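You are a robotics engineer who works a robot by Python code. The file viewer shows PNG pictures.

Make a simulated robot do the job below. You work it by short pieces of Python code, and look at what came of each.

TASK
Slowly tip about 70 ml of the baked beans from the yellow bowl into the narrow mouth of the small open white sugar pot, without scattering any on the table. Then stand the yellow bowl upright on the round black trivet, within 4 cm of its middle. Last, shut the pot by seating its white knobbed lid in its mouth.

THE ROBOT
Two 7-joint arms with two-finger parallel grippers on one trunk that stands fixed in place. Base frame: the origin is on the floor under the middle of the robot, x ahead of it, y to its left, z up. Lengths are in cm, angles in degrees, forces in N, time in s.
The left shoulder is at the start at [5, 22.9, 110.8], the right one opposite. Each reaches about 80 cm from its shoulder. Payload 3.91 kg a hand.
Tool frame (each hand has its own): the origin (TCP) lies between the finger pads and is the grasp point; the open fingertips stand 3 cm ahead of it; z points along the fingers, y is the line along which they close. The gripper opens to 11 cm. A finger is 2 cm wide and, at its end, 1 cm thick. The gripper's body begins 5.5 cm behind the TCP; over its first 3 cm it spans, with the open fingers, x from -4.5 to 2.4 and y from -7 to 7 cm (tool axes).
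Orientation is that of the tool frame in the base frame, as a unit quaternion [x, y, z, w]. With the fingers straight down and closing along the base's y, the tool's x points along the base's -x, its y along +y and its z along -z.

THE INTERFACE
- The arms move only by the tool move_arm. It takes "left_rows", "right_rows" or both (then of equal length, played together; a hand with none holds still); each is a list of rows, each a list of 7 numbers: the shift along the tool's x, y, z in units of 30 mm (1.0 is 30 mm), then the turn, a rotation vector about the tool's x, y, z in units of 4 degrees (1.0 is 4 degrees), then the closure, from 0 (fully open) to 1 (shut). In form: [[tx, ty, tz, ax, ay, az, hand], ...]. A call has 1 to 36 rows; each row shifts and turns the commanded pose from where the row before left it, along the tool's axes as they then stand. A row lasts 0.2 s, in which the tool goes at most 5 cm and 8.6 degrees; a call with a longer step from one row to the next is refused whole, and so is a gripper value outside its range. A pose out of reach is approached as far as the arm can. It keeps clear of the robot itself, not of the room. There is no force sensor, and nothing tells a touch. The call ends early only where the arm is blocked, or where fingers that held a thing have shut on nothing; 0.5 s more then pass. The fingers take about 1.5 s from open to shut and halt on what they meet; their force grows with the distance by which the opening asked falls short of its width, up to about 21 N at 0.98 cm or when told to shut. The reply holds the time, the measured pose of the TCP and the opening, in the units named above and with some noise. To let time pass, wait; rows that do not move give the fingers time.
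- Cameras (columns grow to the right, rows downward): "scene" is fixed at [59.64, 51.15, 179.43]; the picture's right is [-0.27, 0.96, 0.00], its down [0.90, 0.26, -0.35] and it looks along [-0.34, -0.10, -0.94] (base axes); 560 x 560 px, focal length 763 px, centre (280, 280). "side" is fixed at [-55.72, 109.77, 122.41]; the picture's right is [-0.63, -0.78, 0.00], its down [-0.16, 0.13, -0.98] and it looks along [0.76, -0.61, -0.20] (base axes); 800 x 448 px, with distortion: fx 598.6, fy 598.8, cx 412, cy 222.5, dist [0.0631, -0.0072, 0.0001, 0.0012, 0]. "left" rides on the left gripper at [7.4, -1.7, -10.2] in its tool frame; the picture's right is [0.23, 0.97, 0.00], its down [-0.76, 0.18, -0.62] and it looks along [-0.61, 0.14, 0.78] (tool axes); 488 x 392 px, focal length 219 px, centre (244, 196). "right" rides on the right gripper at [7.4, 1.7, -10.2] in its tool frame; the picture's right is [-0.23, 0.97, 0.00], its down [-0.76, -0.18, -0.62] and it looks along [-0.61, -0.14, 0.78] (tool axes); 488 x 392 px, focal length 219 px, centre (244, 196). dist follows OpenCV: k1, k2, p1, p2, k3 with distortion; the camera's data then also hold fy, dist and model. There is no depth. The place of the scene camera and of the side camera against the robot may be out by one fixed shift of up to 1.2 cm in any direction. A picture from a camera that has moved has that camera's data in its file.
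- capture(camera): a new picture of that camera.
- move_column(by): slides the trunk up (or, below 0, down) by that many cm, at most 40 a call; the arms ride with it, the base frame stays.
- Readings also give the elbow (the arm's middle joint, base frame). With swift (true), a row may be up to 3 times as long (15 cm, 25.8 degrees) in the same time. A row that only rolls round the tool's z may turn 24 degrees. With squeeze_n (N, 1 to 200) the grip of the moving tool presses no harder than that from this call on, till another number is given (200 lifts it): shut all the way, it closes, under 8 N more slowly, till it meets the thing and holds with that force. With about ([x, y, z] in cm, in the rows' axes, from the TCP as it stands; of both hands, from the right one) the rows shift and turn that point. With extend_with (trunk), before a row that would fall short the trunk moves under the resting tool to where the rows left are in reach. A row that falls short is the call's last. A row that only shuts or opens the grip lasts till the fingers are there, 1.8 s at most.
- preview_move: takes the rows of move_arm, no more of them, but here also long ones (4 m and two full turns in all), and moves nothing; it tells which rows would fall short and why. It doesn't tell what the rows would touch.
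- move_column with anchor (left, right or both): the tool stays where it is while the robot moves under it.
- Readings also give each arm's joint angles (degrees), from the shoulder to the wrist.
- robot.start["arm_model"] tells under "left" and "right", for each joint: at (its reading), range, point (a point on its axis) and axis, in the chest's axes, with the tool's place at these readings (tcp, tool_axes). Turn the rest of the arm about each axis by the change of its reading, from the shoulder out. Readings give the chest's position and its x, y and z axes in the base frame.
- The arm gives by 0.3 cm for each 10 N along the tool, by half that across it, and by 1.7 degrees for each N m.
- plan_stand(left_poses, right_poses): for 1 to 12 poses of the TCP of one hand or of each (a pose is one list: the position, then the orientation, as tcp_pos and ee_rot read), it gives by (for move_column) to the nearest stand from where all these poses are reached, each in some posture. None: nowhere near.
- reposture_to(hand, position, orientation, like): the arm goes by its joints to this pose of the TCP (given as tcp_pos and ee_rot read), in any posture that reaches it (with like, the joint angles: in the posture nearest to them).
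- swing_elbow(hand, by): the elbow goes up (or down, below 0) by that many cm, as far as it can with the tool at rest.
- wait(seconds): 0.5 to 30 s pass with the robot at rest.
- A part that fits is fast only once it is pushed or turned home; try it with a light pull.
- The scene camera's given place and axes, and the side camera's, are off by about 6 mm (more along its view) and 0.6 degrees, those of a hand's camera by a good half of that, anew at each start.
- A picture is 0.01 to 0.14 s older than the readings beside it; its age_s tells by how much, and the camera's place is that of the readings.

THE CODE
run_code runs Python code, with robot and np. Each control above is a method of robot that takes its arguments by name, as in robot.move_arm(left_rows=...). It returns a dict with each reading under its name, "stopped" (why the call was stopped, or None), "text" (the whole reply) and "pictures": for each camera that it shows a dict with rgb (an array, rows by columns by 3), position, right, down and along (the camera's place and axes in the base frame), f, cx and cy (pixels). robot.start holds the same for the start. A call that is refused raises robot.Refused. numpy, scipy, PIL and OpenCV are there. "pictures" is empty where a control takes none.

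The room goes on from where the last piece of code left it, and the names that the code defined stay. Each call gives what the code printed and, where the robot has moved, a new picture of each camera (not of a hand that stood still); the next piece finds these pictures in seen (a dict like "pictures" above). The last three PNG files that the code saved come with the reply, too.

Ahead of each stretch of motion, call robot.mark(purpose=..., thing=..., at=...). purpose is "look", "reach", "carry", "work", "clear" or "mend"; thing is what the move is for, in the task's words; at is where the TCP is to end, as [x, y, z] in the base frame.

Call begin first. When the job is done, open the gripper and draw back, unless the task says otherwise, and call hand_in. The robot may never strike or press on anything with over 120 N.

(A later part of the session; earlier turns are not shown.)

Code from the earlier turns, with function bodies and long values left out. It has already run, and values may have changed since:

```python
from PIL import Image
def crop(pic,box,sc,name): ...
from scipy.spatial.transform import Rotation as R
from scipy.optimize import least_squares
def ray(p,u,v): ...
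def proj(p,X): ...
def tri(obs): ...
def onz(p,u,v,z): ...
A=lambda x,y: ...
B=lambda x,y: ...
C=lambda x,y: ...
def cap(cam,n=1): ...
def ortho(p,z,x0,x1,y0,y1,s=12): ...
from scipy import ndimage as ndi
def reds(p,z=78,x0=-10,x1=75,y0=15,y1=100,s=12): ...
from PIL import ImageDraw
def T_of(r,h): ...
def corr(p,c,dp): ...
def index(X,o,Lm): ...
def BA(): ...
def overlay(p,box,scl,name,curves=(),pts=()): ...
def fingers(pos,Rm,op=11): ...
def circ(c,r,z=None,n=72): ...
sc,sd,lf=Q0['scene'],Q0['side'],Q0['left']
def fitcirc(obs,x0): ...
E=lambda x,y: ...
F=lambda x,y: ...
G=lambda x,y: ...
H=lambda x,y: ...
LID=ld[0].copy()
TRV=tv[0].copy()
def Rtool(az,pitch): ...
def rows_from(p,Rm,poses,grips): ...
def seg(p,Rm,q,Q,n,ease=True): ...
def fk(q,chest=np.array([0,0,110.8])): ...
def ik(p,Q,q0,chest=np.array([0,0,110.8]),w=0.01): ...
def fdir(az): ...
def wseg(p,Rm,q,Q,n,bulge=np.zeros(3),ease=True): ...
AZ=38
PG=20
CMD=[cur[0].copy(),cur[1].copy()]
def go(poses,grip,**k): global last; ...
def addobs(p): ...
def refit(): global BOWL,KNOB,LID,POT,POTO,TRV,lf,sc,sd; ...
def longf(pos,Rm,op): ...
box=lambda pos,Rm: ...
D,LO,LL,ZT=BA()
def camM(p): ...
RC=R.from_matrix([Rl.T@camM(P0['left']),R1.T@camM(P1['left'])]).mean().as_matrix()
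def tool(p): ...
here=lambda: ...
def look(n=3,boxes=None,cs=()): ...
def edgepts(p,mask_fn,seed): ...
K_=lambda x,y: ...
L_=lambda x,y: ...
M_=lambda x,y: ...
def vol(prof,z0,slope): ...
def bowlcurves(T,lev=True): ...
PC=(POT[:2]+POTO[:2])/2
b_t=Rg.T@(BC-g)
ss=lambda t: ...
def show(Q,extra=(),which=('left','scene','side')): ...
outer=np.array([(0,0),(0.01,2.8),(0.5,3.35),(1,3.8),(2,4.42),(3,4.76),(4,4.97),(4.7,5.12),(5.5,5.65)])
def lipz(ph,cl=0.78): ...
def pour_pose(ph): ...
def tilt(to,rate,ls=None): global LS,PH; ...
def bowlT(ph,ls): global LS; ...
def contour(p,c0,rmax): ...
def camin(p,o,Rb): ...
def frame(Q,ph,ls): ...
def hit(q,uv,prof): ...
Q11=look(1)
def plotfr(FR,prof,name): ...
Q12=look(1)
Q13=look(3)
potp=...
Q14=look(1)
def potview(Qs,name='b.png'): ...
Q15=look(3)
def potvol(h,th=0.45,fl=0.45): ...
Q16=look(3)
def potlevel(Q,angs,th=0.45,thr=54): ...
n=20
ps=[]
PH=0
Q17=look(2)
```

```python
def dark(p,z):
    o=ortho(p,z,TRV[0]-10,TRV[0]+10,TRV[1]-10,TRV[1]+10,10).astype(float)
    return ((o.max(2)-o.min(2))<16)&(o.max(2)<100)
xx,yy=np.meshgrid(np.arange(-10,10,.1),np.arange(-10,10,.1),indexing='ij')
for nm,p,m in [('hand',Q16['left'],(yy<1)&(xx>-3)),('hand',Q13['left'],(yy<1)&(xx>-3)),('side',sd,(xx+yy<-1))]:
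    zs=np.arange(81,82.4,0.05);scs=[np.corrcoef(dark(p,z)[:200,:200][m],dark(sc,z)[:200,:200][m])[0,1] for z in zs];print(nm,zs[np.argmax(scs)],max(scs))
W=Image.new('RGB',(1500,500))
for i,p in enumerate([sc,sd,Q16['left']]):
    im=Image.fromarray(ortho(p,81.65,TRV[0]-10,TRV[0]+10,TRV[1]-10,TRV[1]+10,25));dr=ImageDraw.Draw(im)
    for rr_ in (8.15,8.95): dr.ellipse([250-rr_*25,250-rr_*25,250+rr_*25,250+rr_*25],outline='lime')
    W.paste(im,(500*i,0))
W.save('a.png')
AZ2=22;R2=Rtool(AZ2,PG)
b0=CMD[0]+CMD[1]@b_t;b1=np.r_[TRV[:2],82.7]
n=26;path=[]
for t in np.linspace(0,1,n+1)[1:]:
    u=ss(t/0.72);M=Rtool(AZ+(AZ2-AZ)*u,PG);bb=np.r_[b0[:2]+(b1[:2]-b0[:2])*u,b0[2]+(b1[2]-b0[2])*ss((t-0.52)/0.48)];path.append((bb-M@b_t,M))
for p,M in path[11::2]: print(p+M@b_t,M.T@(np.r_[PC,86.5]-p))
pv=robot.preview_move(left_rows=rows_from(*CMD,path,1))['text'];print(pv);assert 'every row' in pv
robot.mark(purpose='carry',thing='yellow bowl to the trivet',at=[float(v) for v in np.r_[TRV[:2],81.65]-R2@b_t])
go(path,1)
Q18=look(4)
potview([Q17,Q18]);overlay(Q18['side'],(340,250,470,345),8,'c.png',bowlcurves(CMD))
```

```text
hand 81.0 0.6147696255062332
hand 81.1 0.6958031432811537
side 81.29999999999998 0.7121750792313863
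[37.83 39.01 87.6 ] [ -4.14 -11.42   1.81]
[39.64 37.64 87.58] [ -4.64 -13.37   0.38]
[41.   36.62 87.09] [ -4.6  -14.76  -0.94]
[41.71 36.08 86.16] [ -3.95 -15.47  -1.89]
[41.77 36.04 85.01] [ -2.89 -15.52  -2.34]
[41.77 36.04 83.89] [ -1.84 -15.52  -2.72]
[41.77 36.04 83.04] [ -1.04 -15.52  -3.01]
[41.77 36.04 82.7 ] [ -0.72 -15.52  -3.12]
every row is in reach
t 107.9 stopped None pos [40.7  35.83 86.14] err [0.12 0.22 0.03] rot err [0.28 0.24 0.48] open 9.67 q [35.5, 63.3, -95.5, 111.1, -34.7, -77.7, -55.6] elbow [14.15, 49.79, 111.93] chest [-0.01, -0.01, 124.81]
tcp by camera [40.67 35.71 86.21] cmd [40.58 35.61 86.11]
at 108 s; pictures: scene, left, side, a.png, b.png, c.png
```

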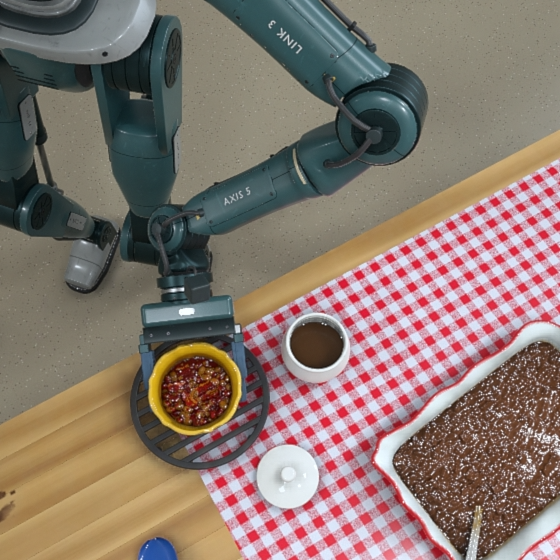

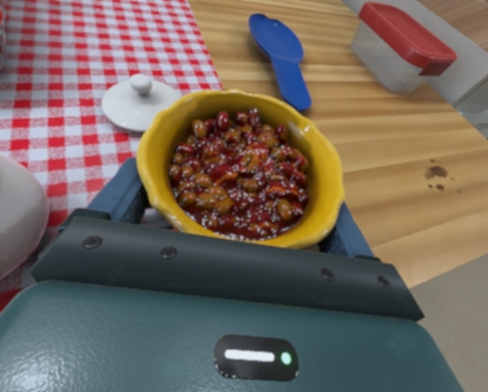

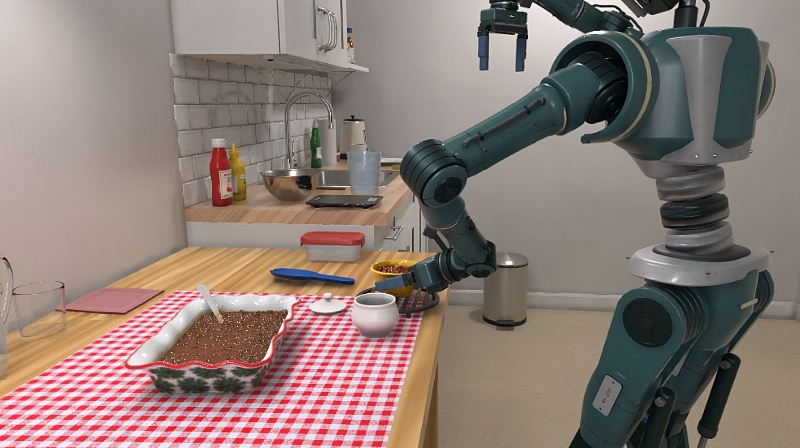

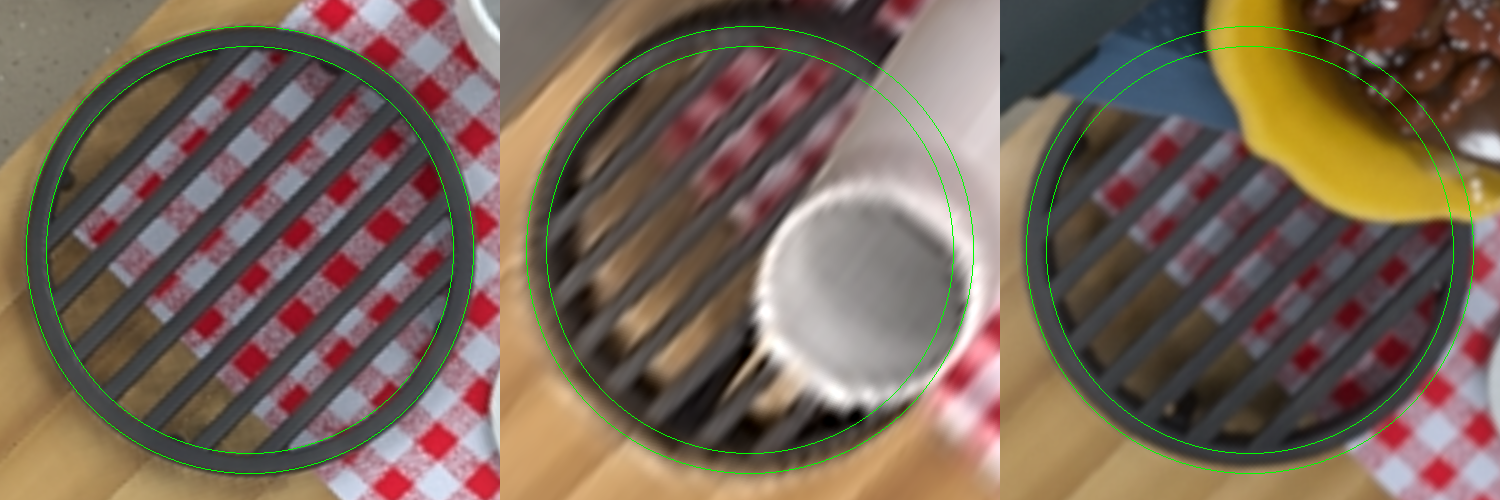

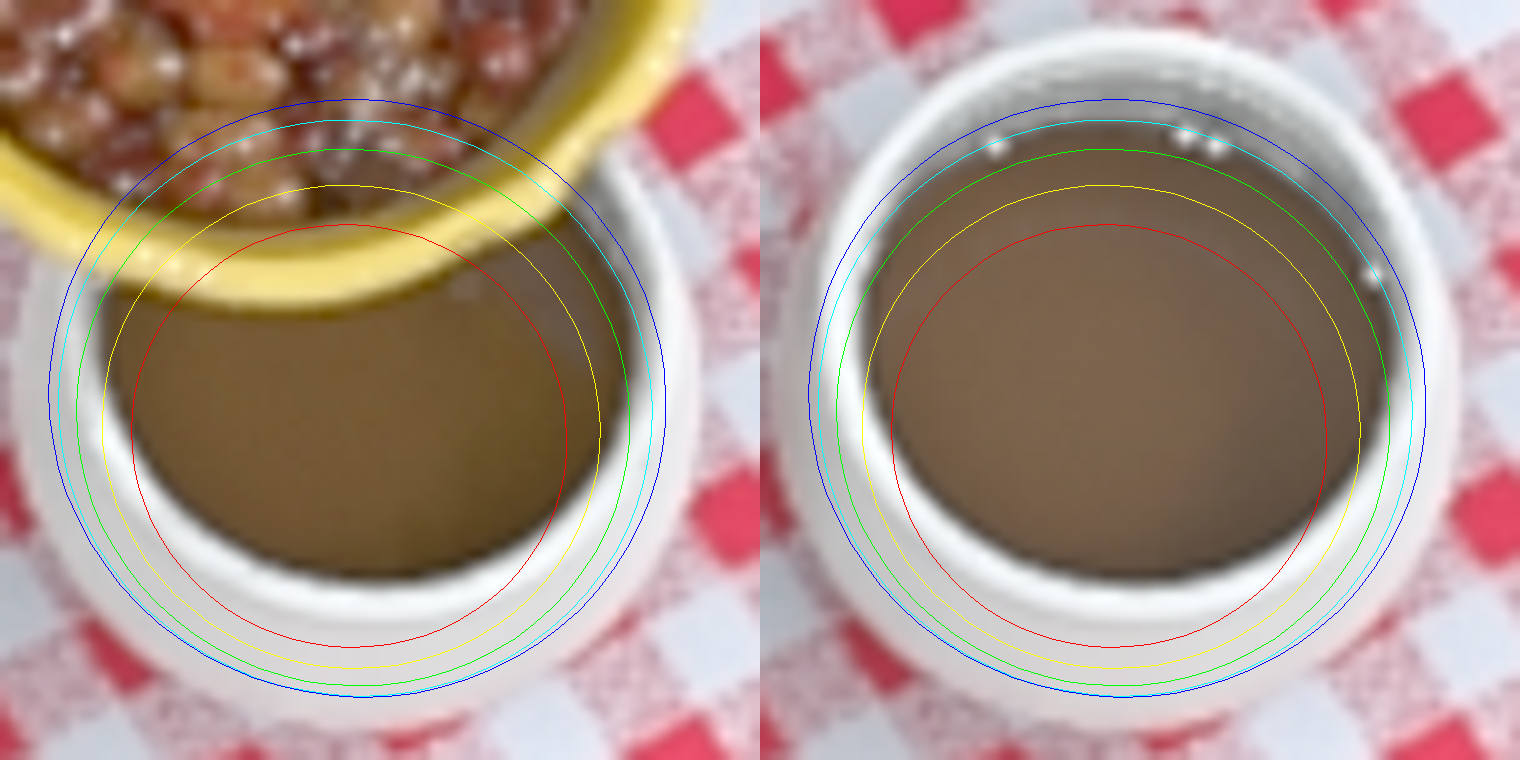

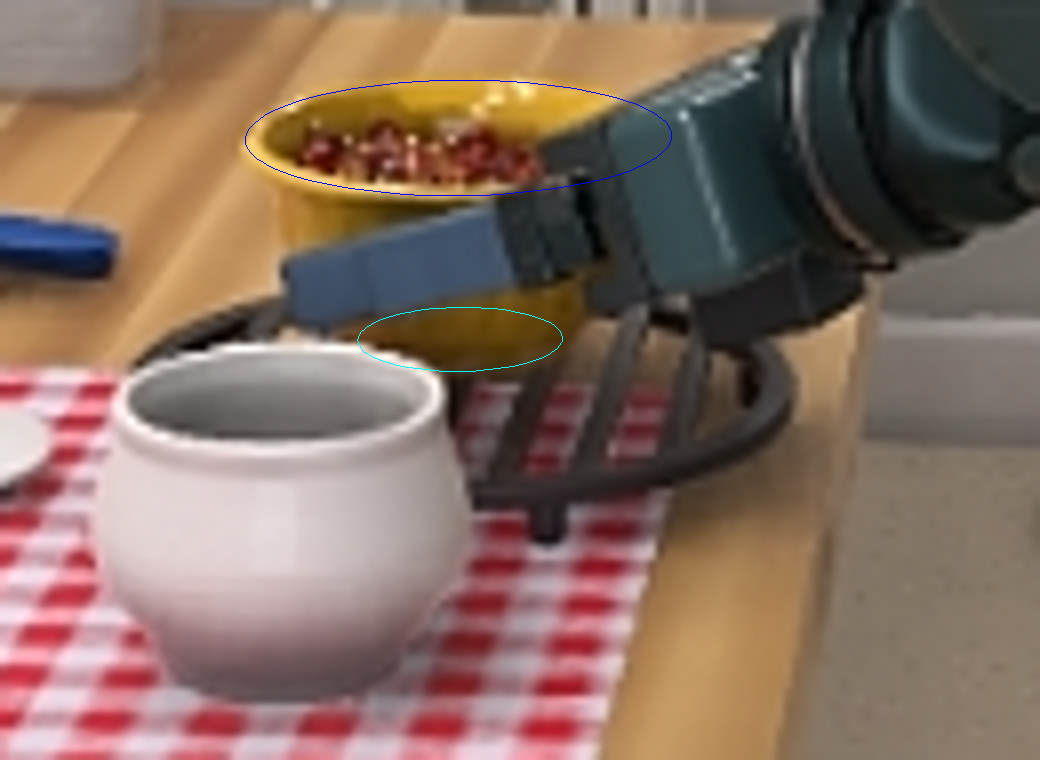

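```python
tgt=np.r_[TRV[:2],81.5]-R2@b_t
go(seg(CMD[0],CMD[1],tgt,R2,7),1)
Qa=look(1)
robot.mark(purpose='clear',thing='yellow bowl',at=[float(v) for v in tgt-R2[:,2]*8])
go([here()]*3,[0.13,0.08,0])
Q19=look(2)
W=Image.new('RGB',(1560,570))
for i,Q in enumerate([Qa,Q19]): W.paste(overlay(Q['side'],(340,250,470,345),6,None,bowlcurves(CMD)),(780*i,0))
W.save('c.png');overlay(Q19['left'],(60,40,440,300),3,'a.png',bowlcurves(CMD))
```

```text
t 110.2 stopped None pos [40.67 35.63 85.04] err [0.09 0.02 0.13] rot err [0.2  0.46 0.3 ] open 9.39 q [34.7, 61.9, -95.6, 108.7, -35.4, -77.2, -54.6] elbow [14.15, 49.32, 111.16] chest [-0.02, 0.0, 124.81]
tcp by camera [40.56 35.68 85.17] cmd [40.58 35.61 84.91]
t 111.7 stopped None pos [40.65 35.61 85.02] err [ 0.07 -0.    0.11] rot err [0.27 0.14 0.31] open 11.01 q [34.6, 61.8, -95.6, 108.6, -35.5, -77.2, -54.4] elbow [14.27, 49.4, 111.35] chest [-0.04, -0.03, 124.81]
tcp by camera [40.55 35.7  85.04] cmd [40.58 35.61 84.91]
at 112 s; pictures: scene, left, side, c.png, a.png
```

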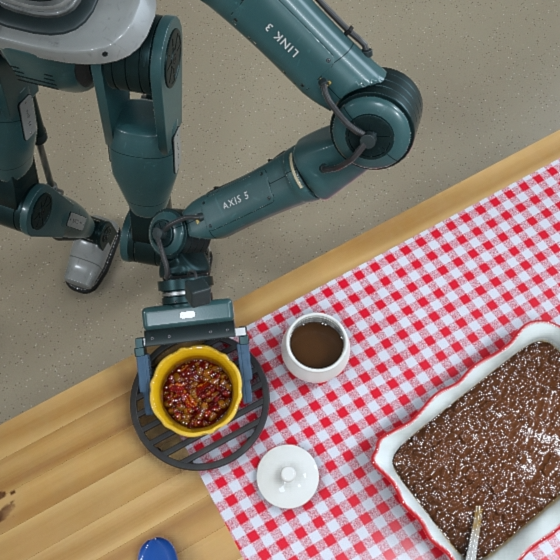

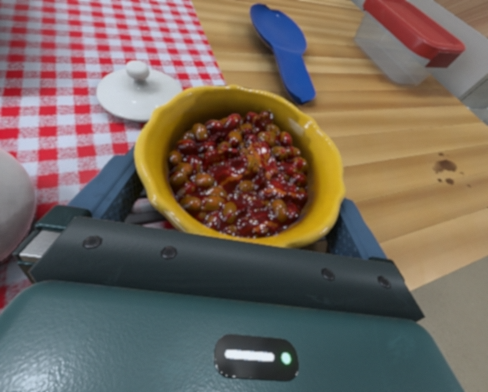

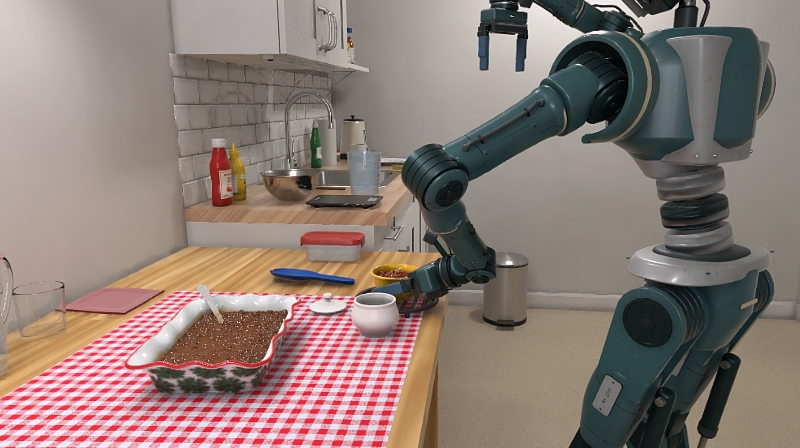

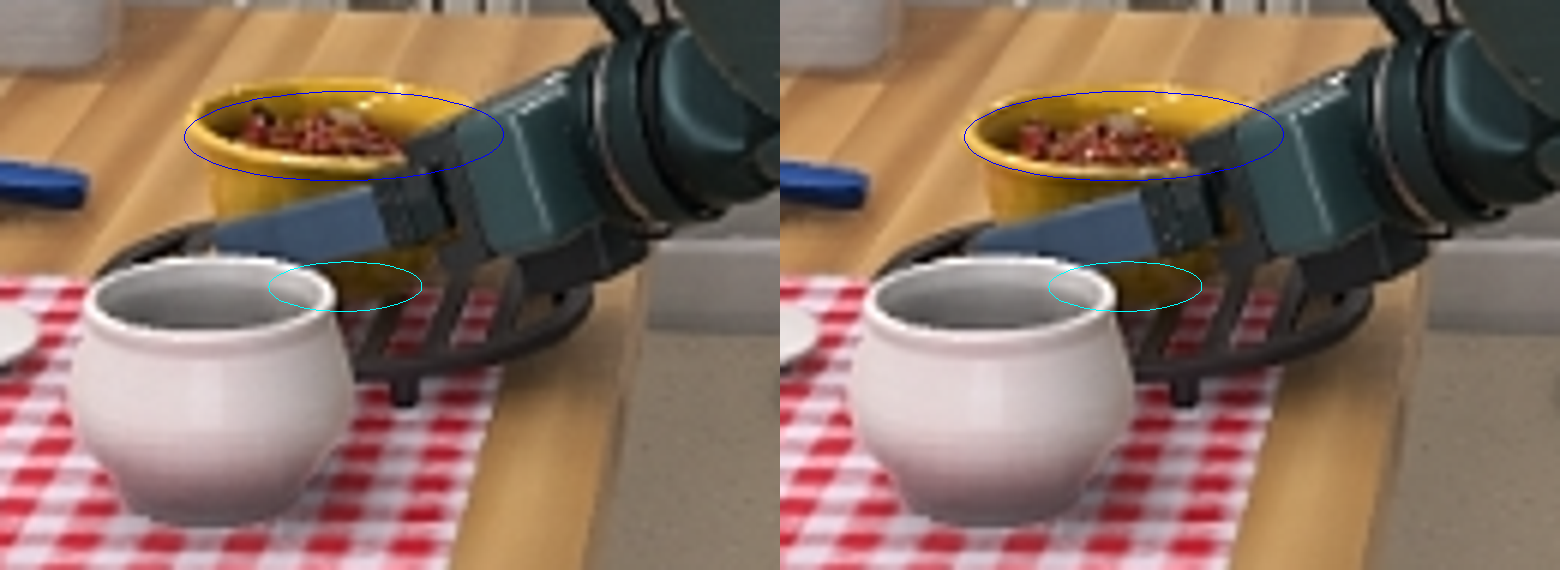

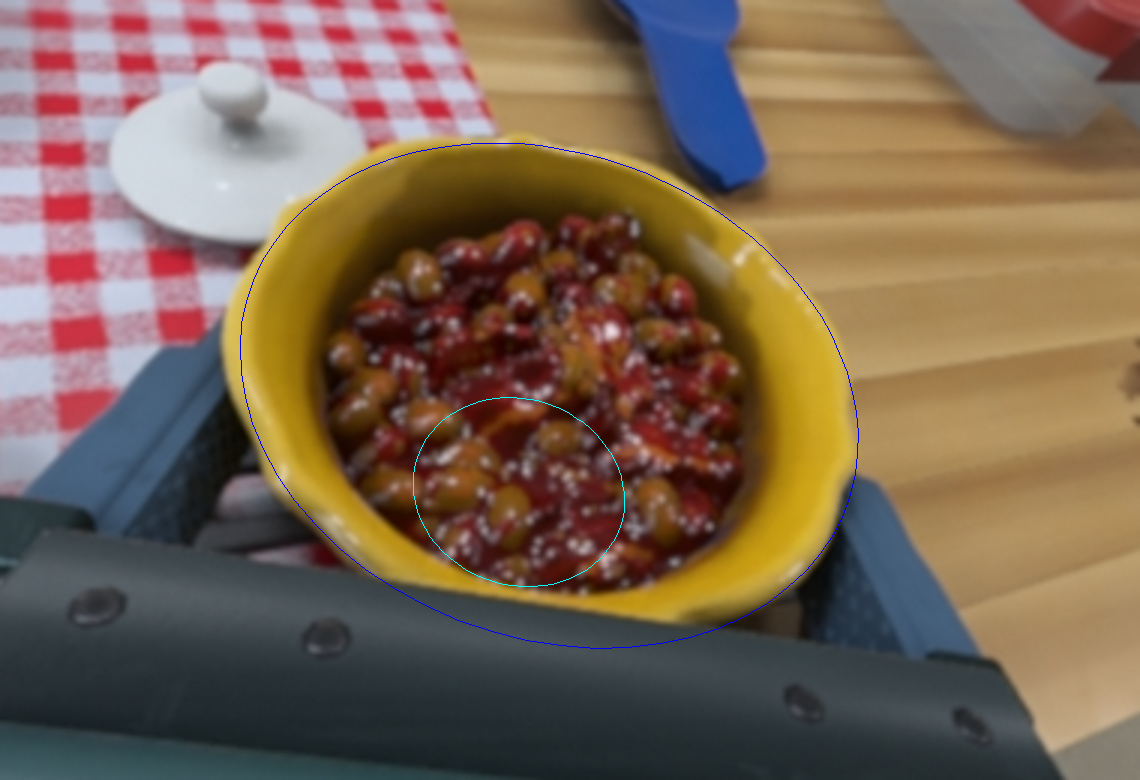

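```python
from scipy.interpolate import BSpline
KN=np.r_[(KNOB[0][:2]+LID[:2])/2,KNOB[0][2]]
AZ3=22;R3=Rtool(AZ3,90);p0=CMD[0].copy();zt=R2[:,2]
ctrl=np.array([p0,p0-zt*4,p0-zt*8,p0-zt*9.5+[0,0,6.5],[41,42,96],[KN[0],KN[1],95],[KN[0],KN[1],89.5]])
k=3;kn=np.r_[[0]*k,np.linspace(0,1,len(ctrl)-k+1),[1]*k];sp=BSpline(kn,ctrl,k)
uu=np.linspace(0,1,600);pp=sp(uu);L=np.r_[0,np.cumsum(np.linalg.norm(np.diff(pp,axis=0),axis=1))]
n=28;path=[];gr=[]
for t in np.linspace(0,1,n+1)[1:]:
    s=ss(t)*L[-1];path.append((sp(np.interp(s,L,uu)),Rtool(AZ2,20+70*ss((t-0.3)/0.65))));gr.append(0.62*ss((t-0.45)/0.4))
def clear(path,gr):
    out=[]
    for (p,M),g_ in zip(path,gr):
        op=11*(1-g_)/2
        pts=np.array([[x,s*(op+d),z] for x in(-1,1) for s in(1,-1) for d in(0,1.3) for z in np.arange(-5,3.1,1)]+[[x,y,z] for x in(-2.4,2.4) for y in np.arange(-7,7.1,2) for z in(-5.5,-10)]+[[-4.5,y,z] for y in(-2,2) for z in(-5.5,-10)])
        X=p+pts@M.T;d=[]
        for c,pr_,z0 in[(TRV,np.r_[outer[1:],[[5.8,5.7]]],81.6),(PC,potp,ZT)]:
            h=np.linspace(pr_[0,0],pr_[-1,0],40);r_=np.interp(h,*pr_.T)
            d.append(np.hypot(np.maximum(np.linalg.norm(X[:,:2]-c[:2],axis=1)[:,None]-r_,0),X[:,2,None]-z0-h).min())
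        out.append(d)
    return np.array(out)
cl=clear(path,gr);print(cl.T)
pv=robot.preview_move(left_rows=rows_from(*CMD,path+[(np.r_[KN[:2],85.2],R3),(np.r_[KN[:2],93],R3),(np.r_[PC,93],R3),(np.r_[PC,90.5],R3)],gr+[.62]*4))['text'];print(pv)
assert 'every row' in pv and cl[:,1].min()>1.5 and cl[:,0].min()>0.25 and cl[8:,0].min()>1.5
robot.mark(purpose='clear',thing='yellow bowl',at=[float(v) for v in path[9][0]])
go(path[:10],gr[:10])
robot.mark(purpose='reach',thing='white knobbed lid',at=[float(KN[0]),float(KN[1]),85.2])
go(path[10:],gr[10:])
Q20=look(4)
cs=[(circ(LID,LID[3]),'blue'),(circ(KN,0.9),'blue')]
overlay(Q20['left'],(150,80,340,240),6,'a.png',cs);overlay(Q20['side'],(290,240,450,345),8,'c.png',cs+fingers(*CMD,last['left_opening']));overlay(Q20['scene'],(120,300,360,520),4,'b.png',cs+[(circ(TRV,TRV[3]),'lime'),(circ(TRV,5.68,87.25),'blue')])
```

```text
[[ 0.48  0.47  0.48  0.48  0.51  0.57  0.86  1.78  2.71  3.57  4.28  4.71
   5.11  5.28  5.31  5.25  5.14  5.    4.85  5.07  5.52  5.95  6.22  6.3
   6.31  6.33  6.34  6.33]
 [ 4.42  4.42  4.41  4.42  4.42  4.44  4.52  4.86  5.21  5.87  6.42  6.59
   6.64  6.73  6.91  7.22  7.71  8.34  9.04  9.71 10.27 10.65 10.8  10.78
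  10.7  10.58 10.48 10.45]]
every row is in reach
t 114.2 stopped None pos [33.31 32.73 91.91] err [ 0.08 -0.12  0.28] rot err [-0.13  0.39  0.02] open 11.01 q [30.6, 70.3, -96.3, 131.3, -37.8, -89.3, -61.0] elbow [10.98, 51.62, 113.95] chest [-0.04, -0.03, 124.81]
t 118.1 stopped None pos [48.29 49.54 89.64] err [ 0.17 -0.01  0.14] rot err [ 0.25 -0.07  0.01] open 4.25 q [62.6, 62.3, -78.7, 66.4, 83.4, -73.0, -154.2] elbow [19.42, 49.61, 117.57] chest [-0.04, -0.03, 124.79]
tcp by camera [48.   49.75 89.83] cmd [48.12 49.55 89.5 ]
at 118 s; pictures: scene, left, side, a.png, c.png, b.png
```

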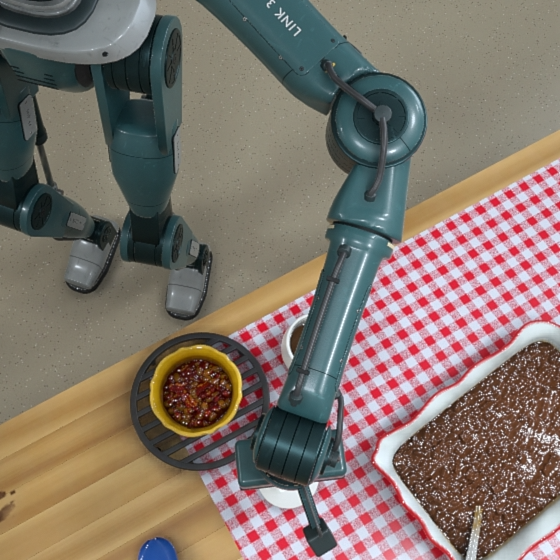

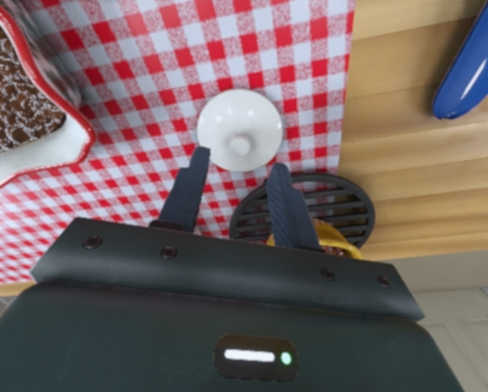

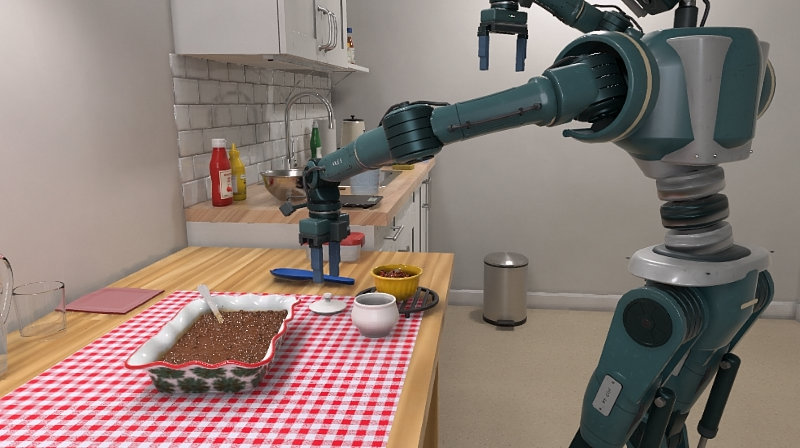

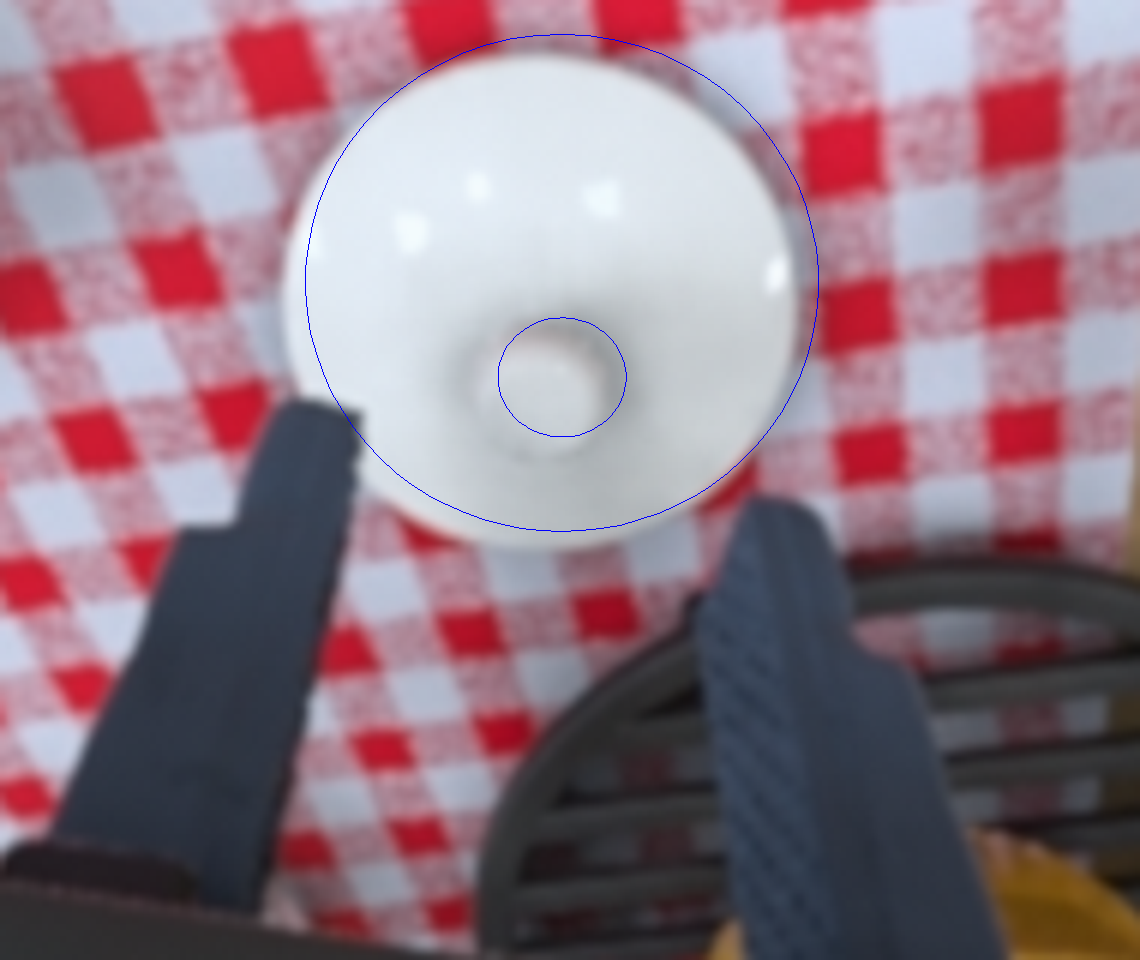

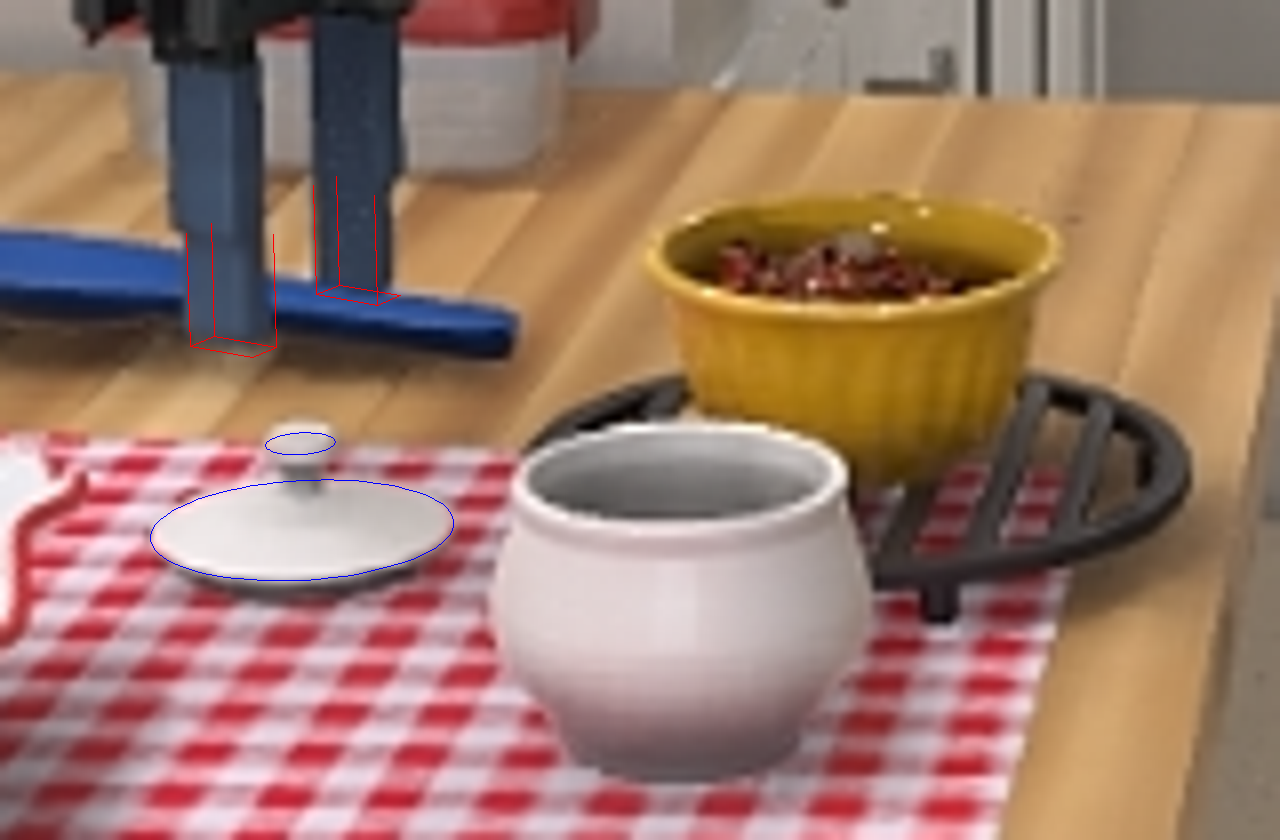

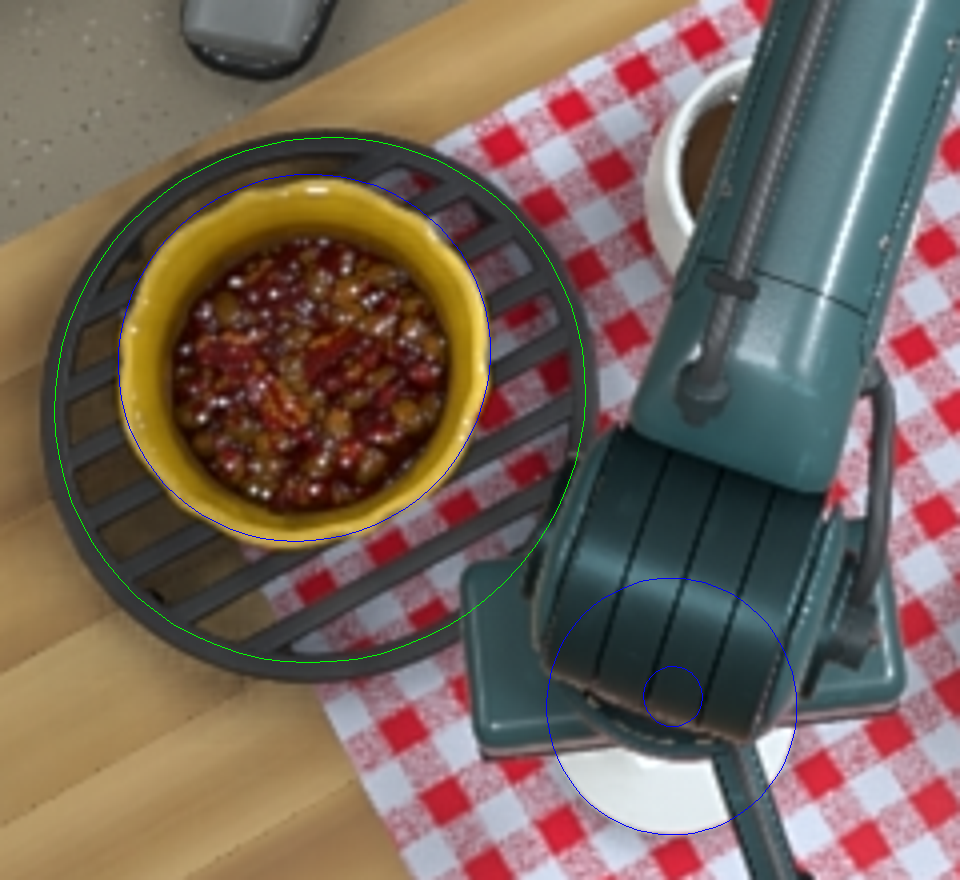

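```python
def handcam(p):  # camera in tool frame
    q=dict(p);q['position']=np.array([7.4,-1.7,-10.2]);q['right'],q['down'],q['along']=RC.T;return corr(q,'left',D['left'])
def pnp(q):
    X,uv=reds(q,ZT);ij,e=index(X,LO,LL);m=(e<0.3)&(np.linalg.norm(X-q['position'],axis=1)<1.7*(q['position'][2]-ZT))
    W=np.c_[ij[m]@LL.T+LO,np.full(m.sum(),ZT)]
    s=least_squares(lambda x:np.r_[(proj(corr(q,'left',x),W)-uv[m]).ravel()/0.3,x[3:]/0.2],np.zeros(6),loss='soft_l1')
    q2=corr(q,'left',s.x);h=handcam(q);M=camM(q2)@camM(h).T;p=q2['position']-M@h['position']
    print('pnp n',m.sum(),'rms',np.median(np.abs(s.fun))*.3,'tcp',p,'-cmd',p-CMD[0],'rot',np.degrees(R.from_matrix(M@CMD[1].T).as_rotvec()))
    return q2,p,M
q20,p20,M20=pnp(Q20['left'])
N_=lambda x,y:(q20,150+x/6,80+y/6)
pts=[(540,54),(700,105),(797,290),(735,470),(545,551),(385,502),(284,300),(355,130)]
print(fitcirc([N_(*q) for q in pts],LID),LID)
overlay(q20,(150,80,340,240),6,'a.png',cs+fingers(p20,M20,4.25))
lp=[(0,3.2),(0.92,3.93),(1.4,3),(1.75,2),(1.95,1),(2.2,.5),(3.24,.9),(3.7,.5)]
overlay(Q20['side'],(300,280,355,325),20,'c.png',[(circ(LID,r,ZT+h),'blue') for h,r in lp])
q19=pnp(Q19['left'])[0]
overlay(q19,(85,50,195,135),10,'b.png',[(circ(LID,r,ZT+h),'blue') for h,r in lp])
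```

```text
pnp n 45 rms 0.0959035000755364 tcp [48.37 49.55 89.58] -cmd [0.25 0.   0.08] rot [ 0.16  0.17 -0.13]
(array([48.16, 49.52, 80.91,  3.94]), np.float64(0.3049234120311042)) [48.12 49.56 80.84  3.93]
pnp n 7 rms 0.07807521259223904 tcp [40.91 35.69 84.92] -cmd [ -7.21 -13.86  -4.58] rot [ 26.69 -64.45   0.07]
at 118 s; pictures: a.png, c.png, b.png
```

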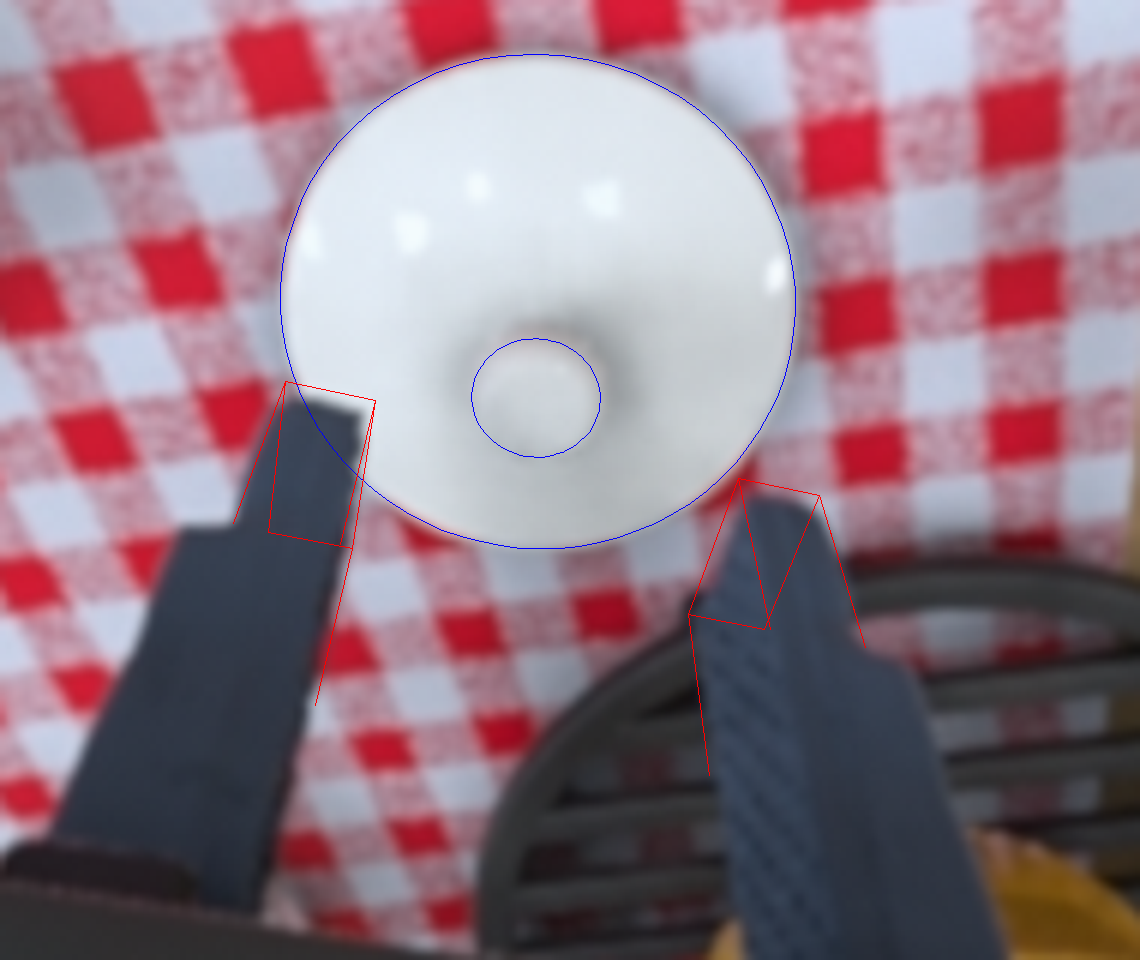

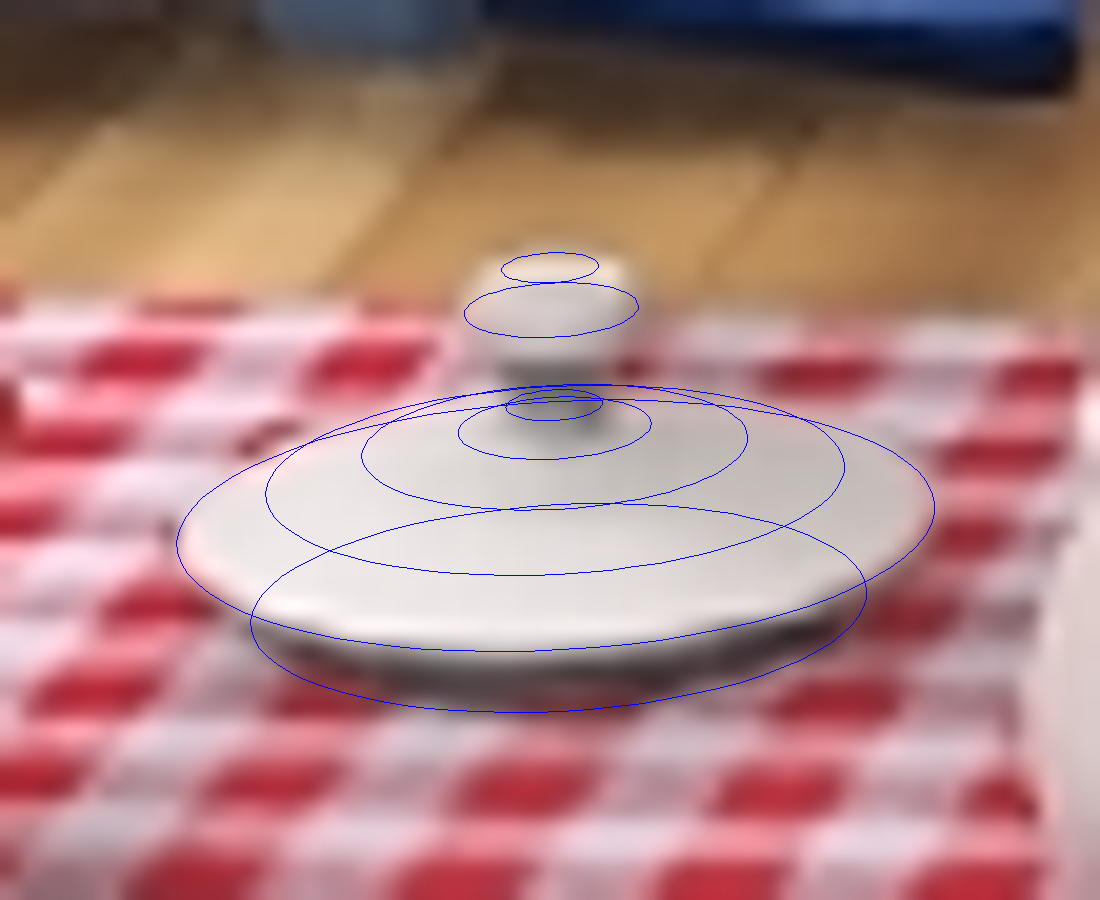

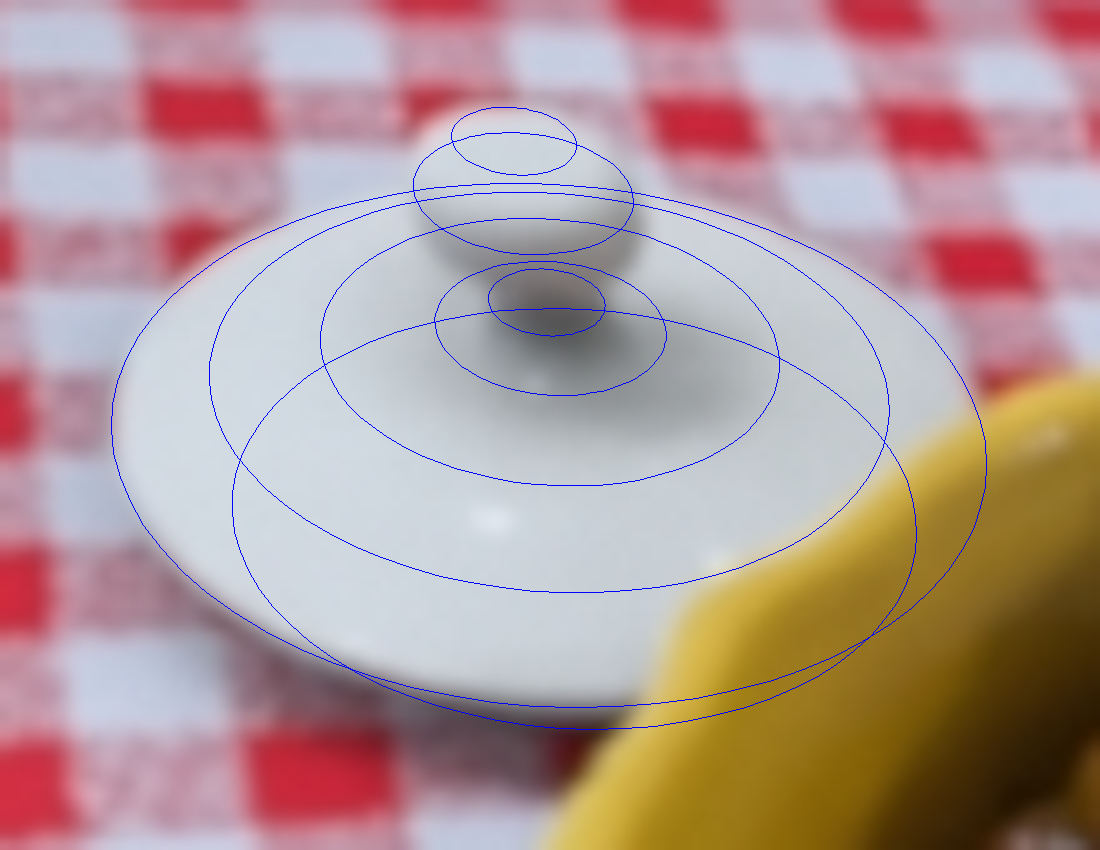

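```python
gl=np.r_[KN[:2]-[0.1,0],85.12]
path=seg(CMD[0],CMD[1],gl,R3,7)
go(path+[path[-1]]*2,list(np.linspace(.62,.7,7))+[0.82,1])
Q21=look(4);q21,p21,M21=pnp(Q21['left'])
overlay(q21,(150,80,340,240),6,'a.png',cs);overlay(Q21['side'],(290,240,450,345),8,'c.png',cs)
```

```text
t 120.9 stopped None pos [48.1  49.6  85.28] err [0.08 0.05 0.16] rot err [ 0.11  0.02 -0.1 ] open 1.88 q [58.2, 58.7, -78.8, 60.8, 83.4, -68.0, -156.3] elbow [20.25, 48.44, 115.61] chest [-0.04, -0.03, 124.79]
tcp by camera [47.77 49.53 85.14] cmd [48.02 49.55 85.12]
pnp n 30 rms 0.11778657766301137 tcp [48.2  49.57 85.06] -cmd [ 0.18  0.02 -0.06] rot [ 0.13  0.15 -0.14]
at 121 s; pictures: scene, left, side, a.png, c.png
```

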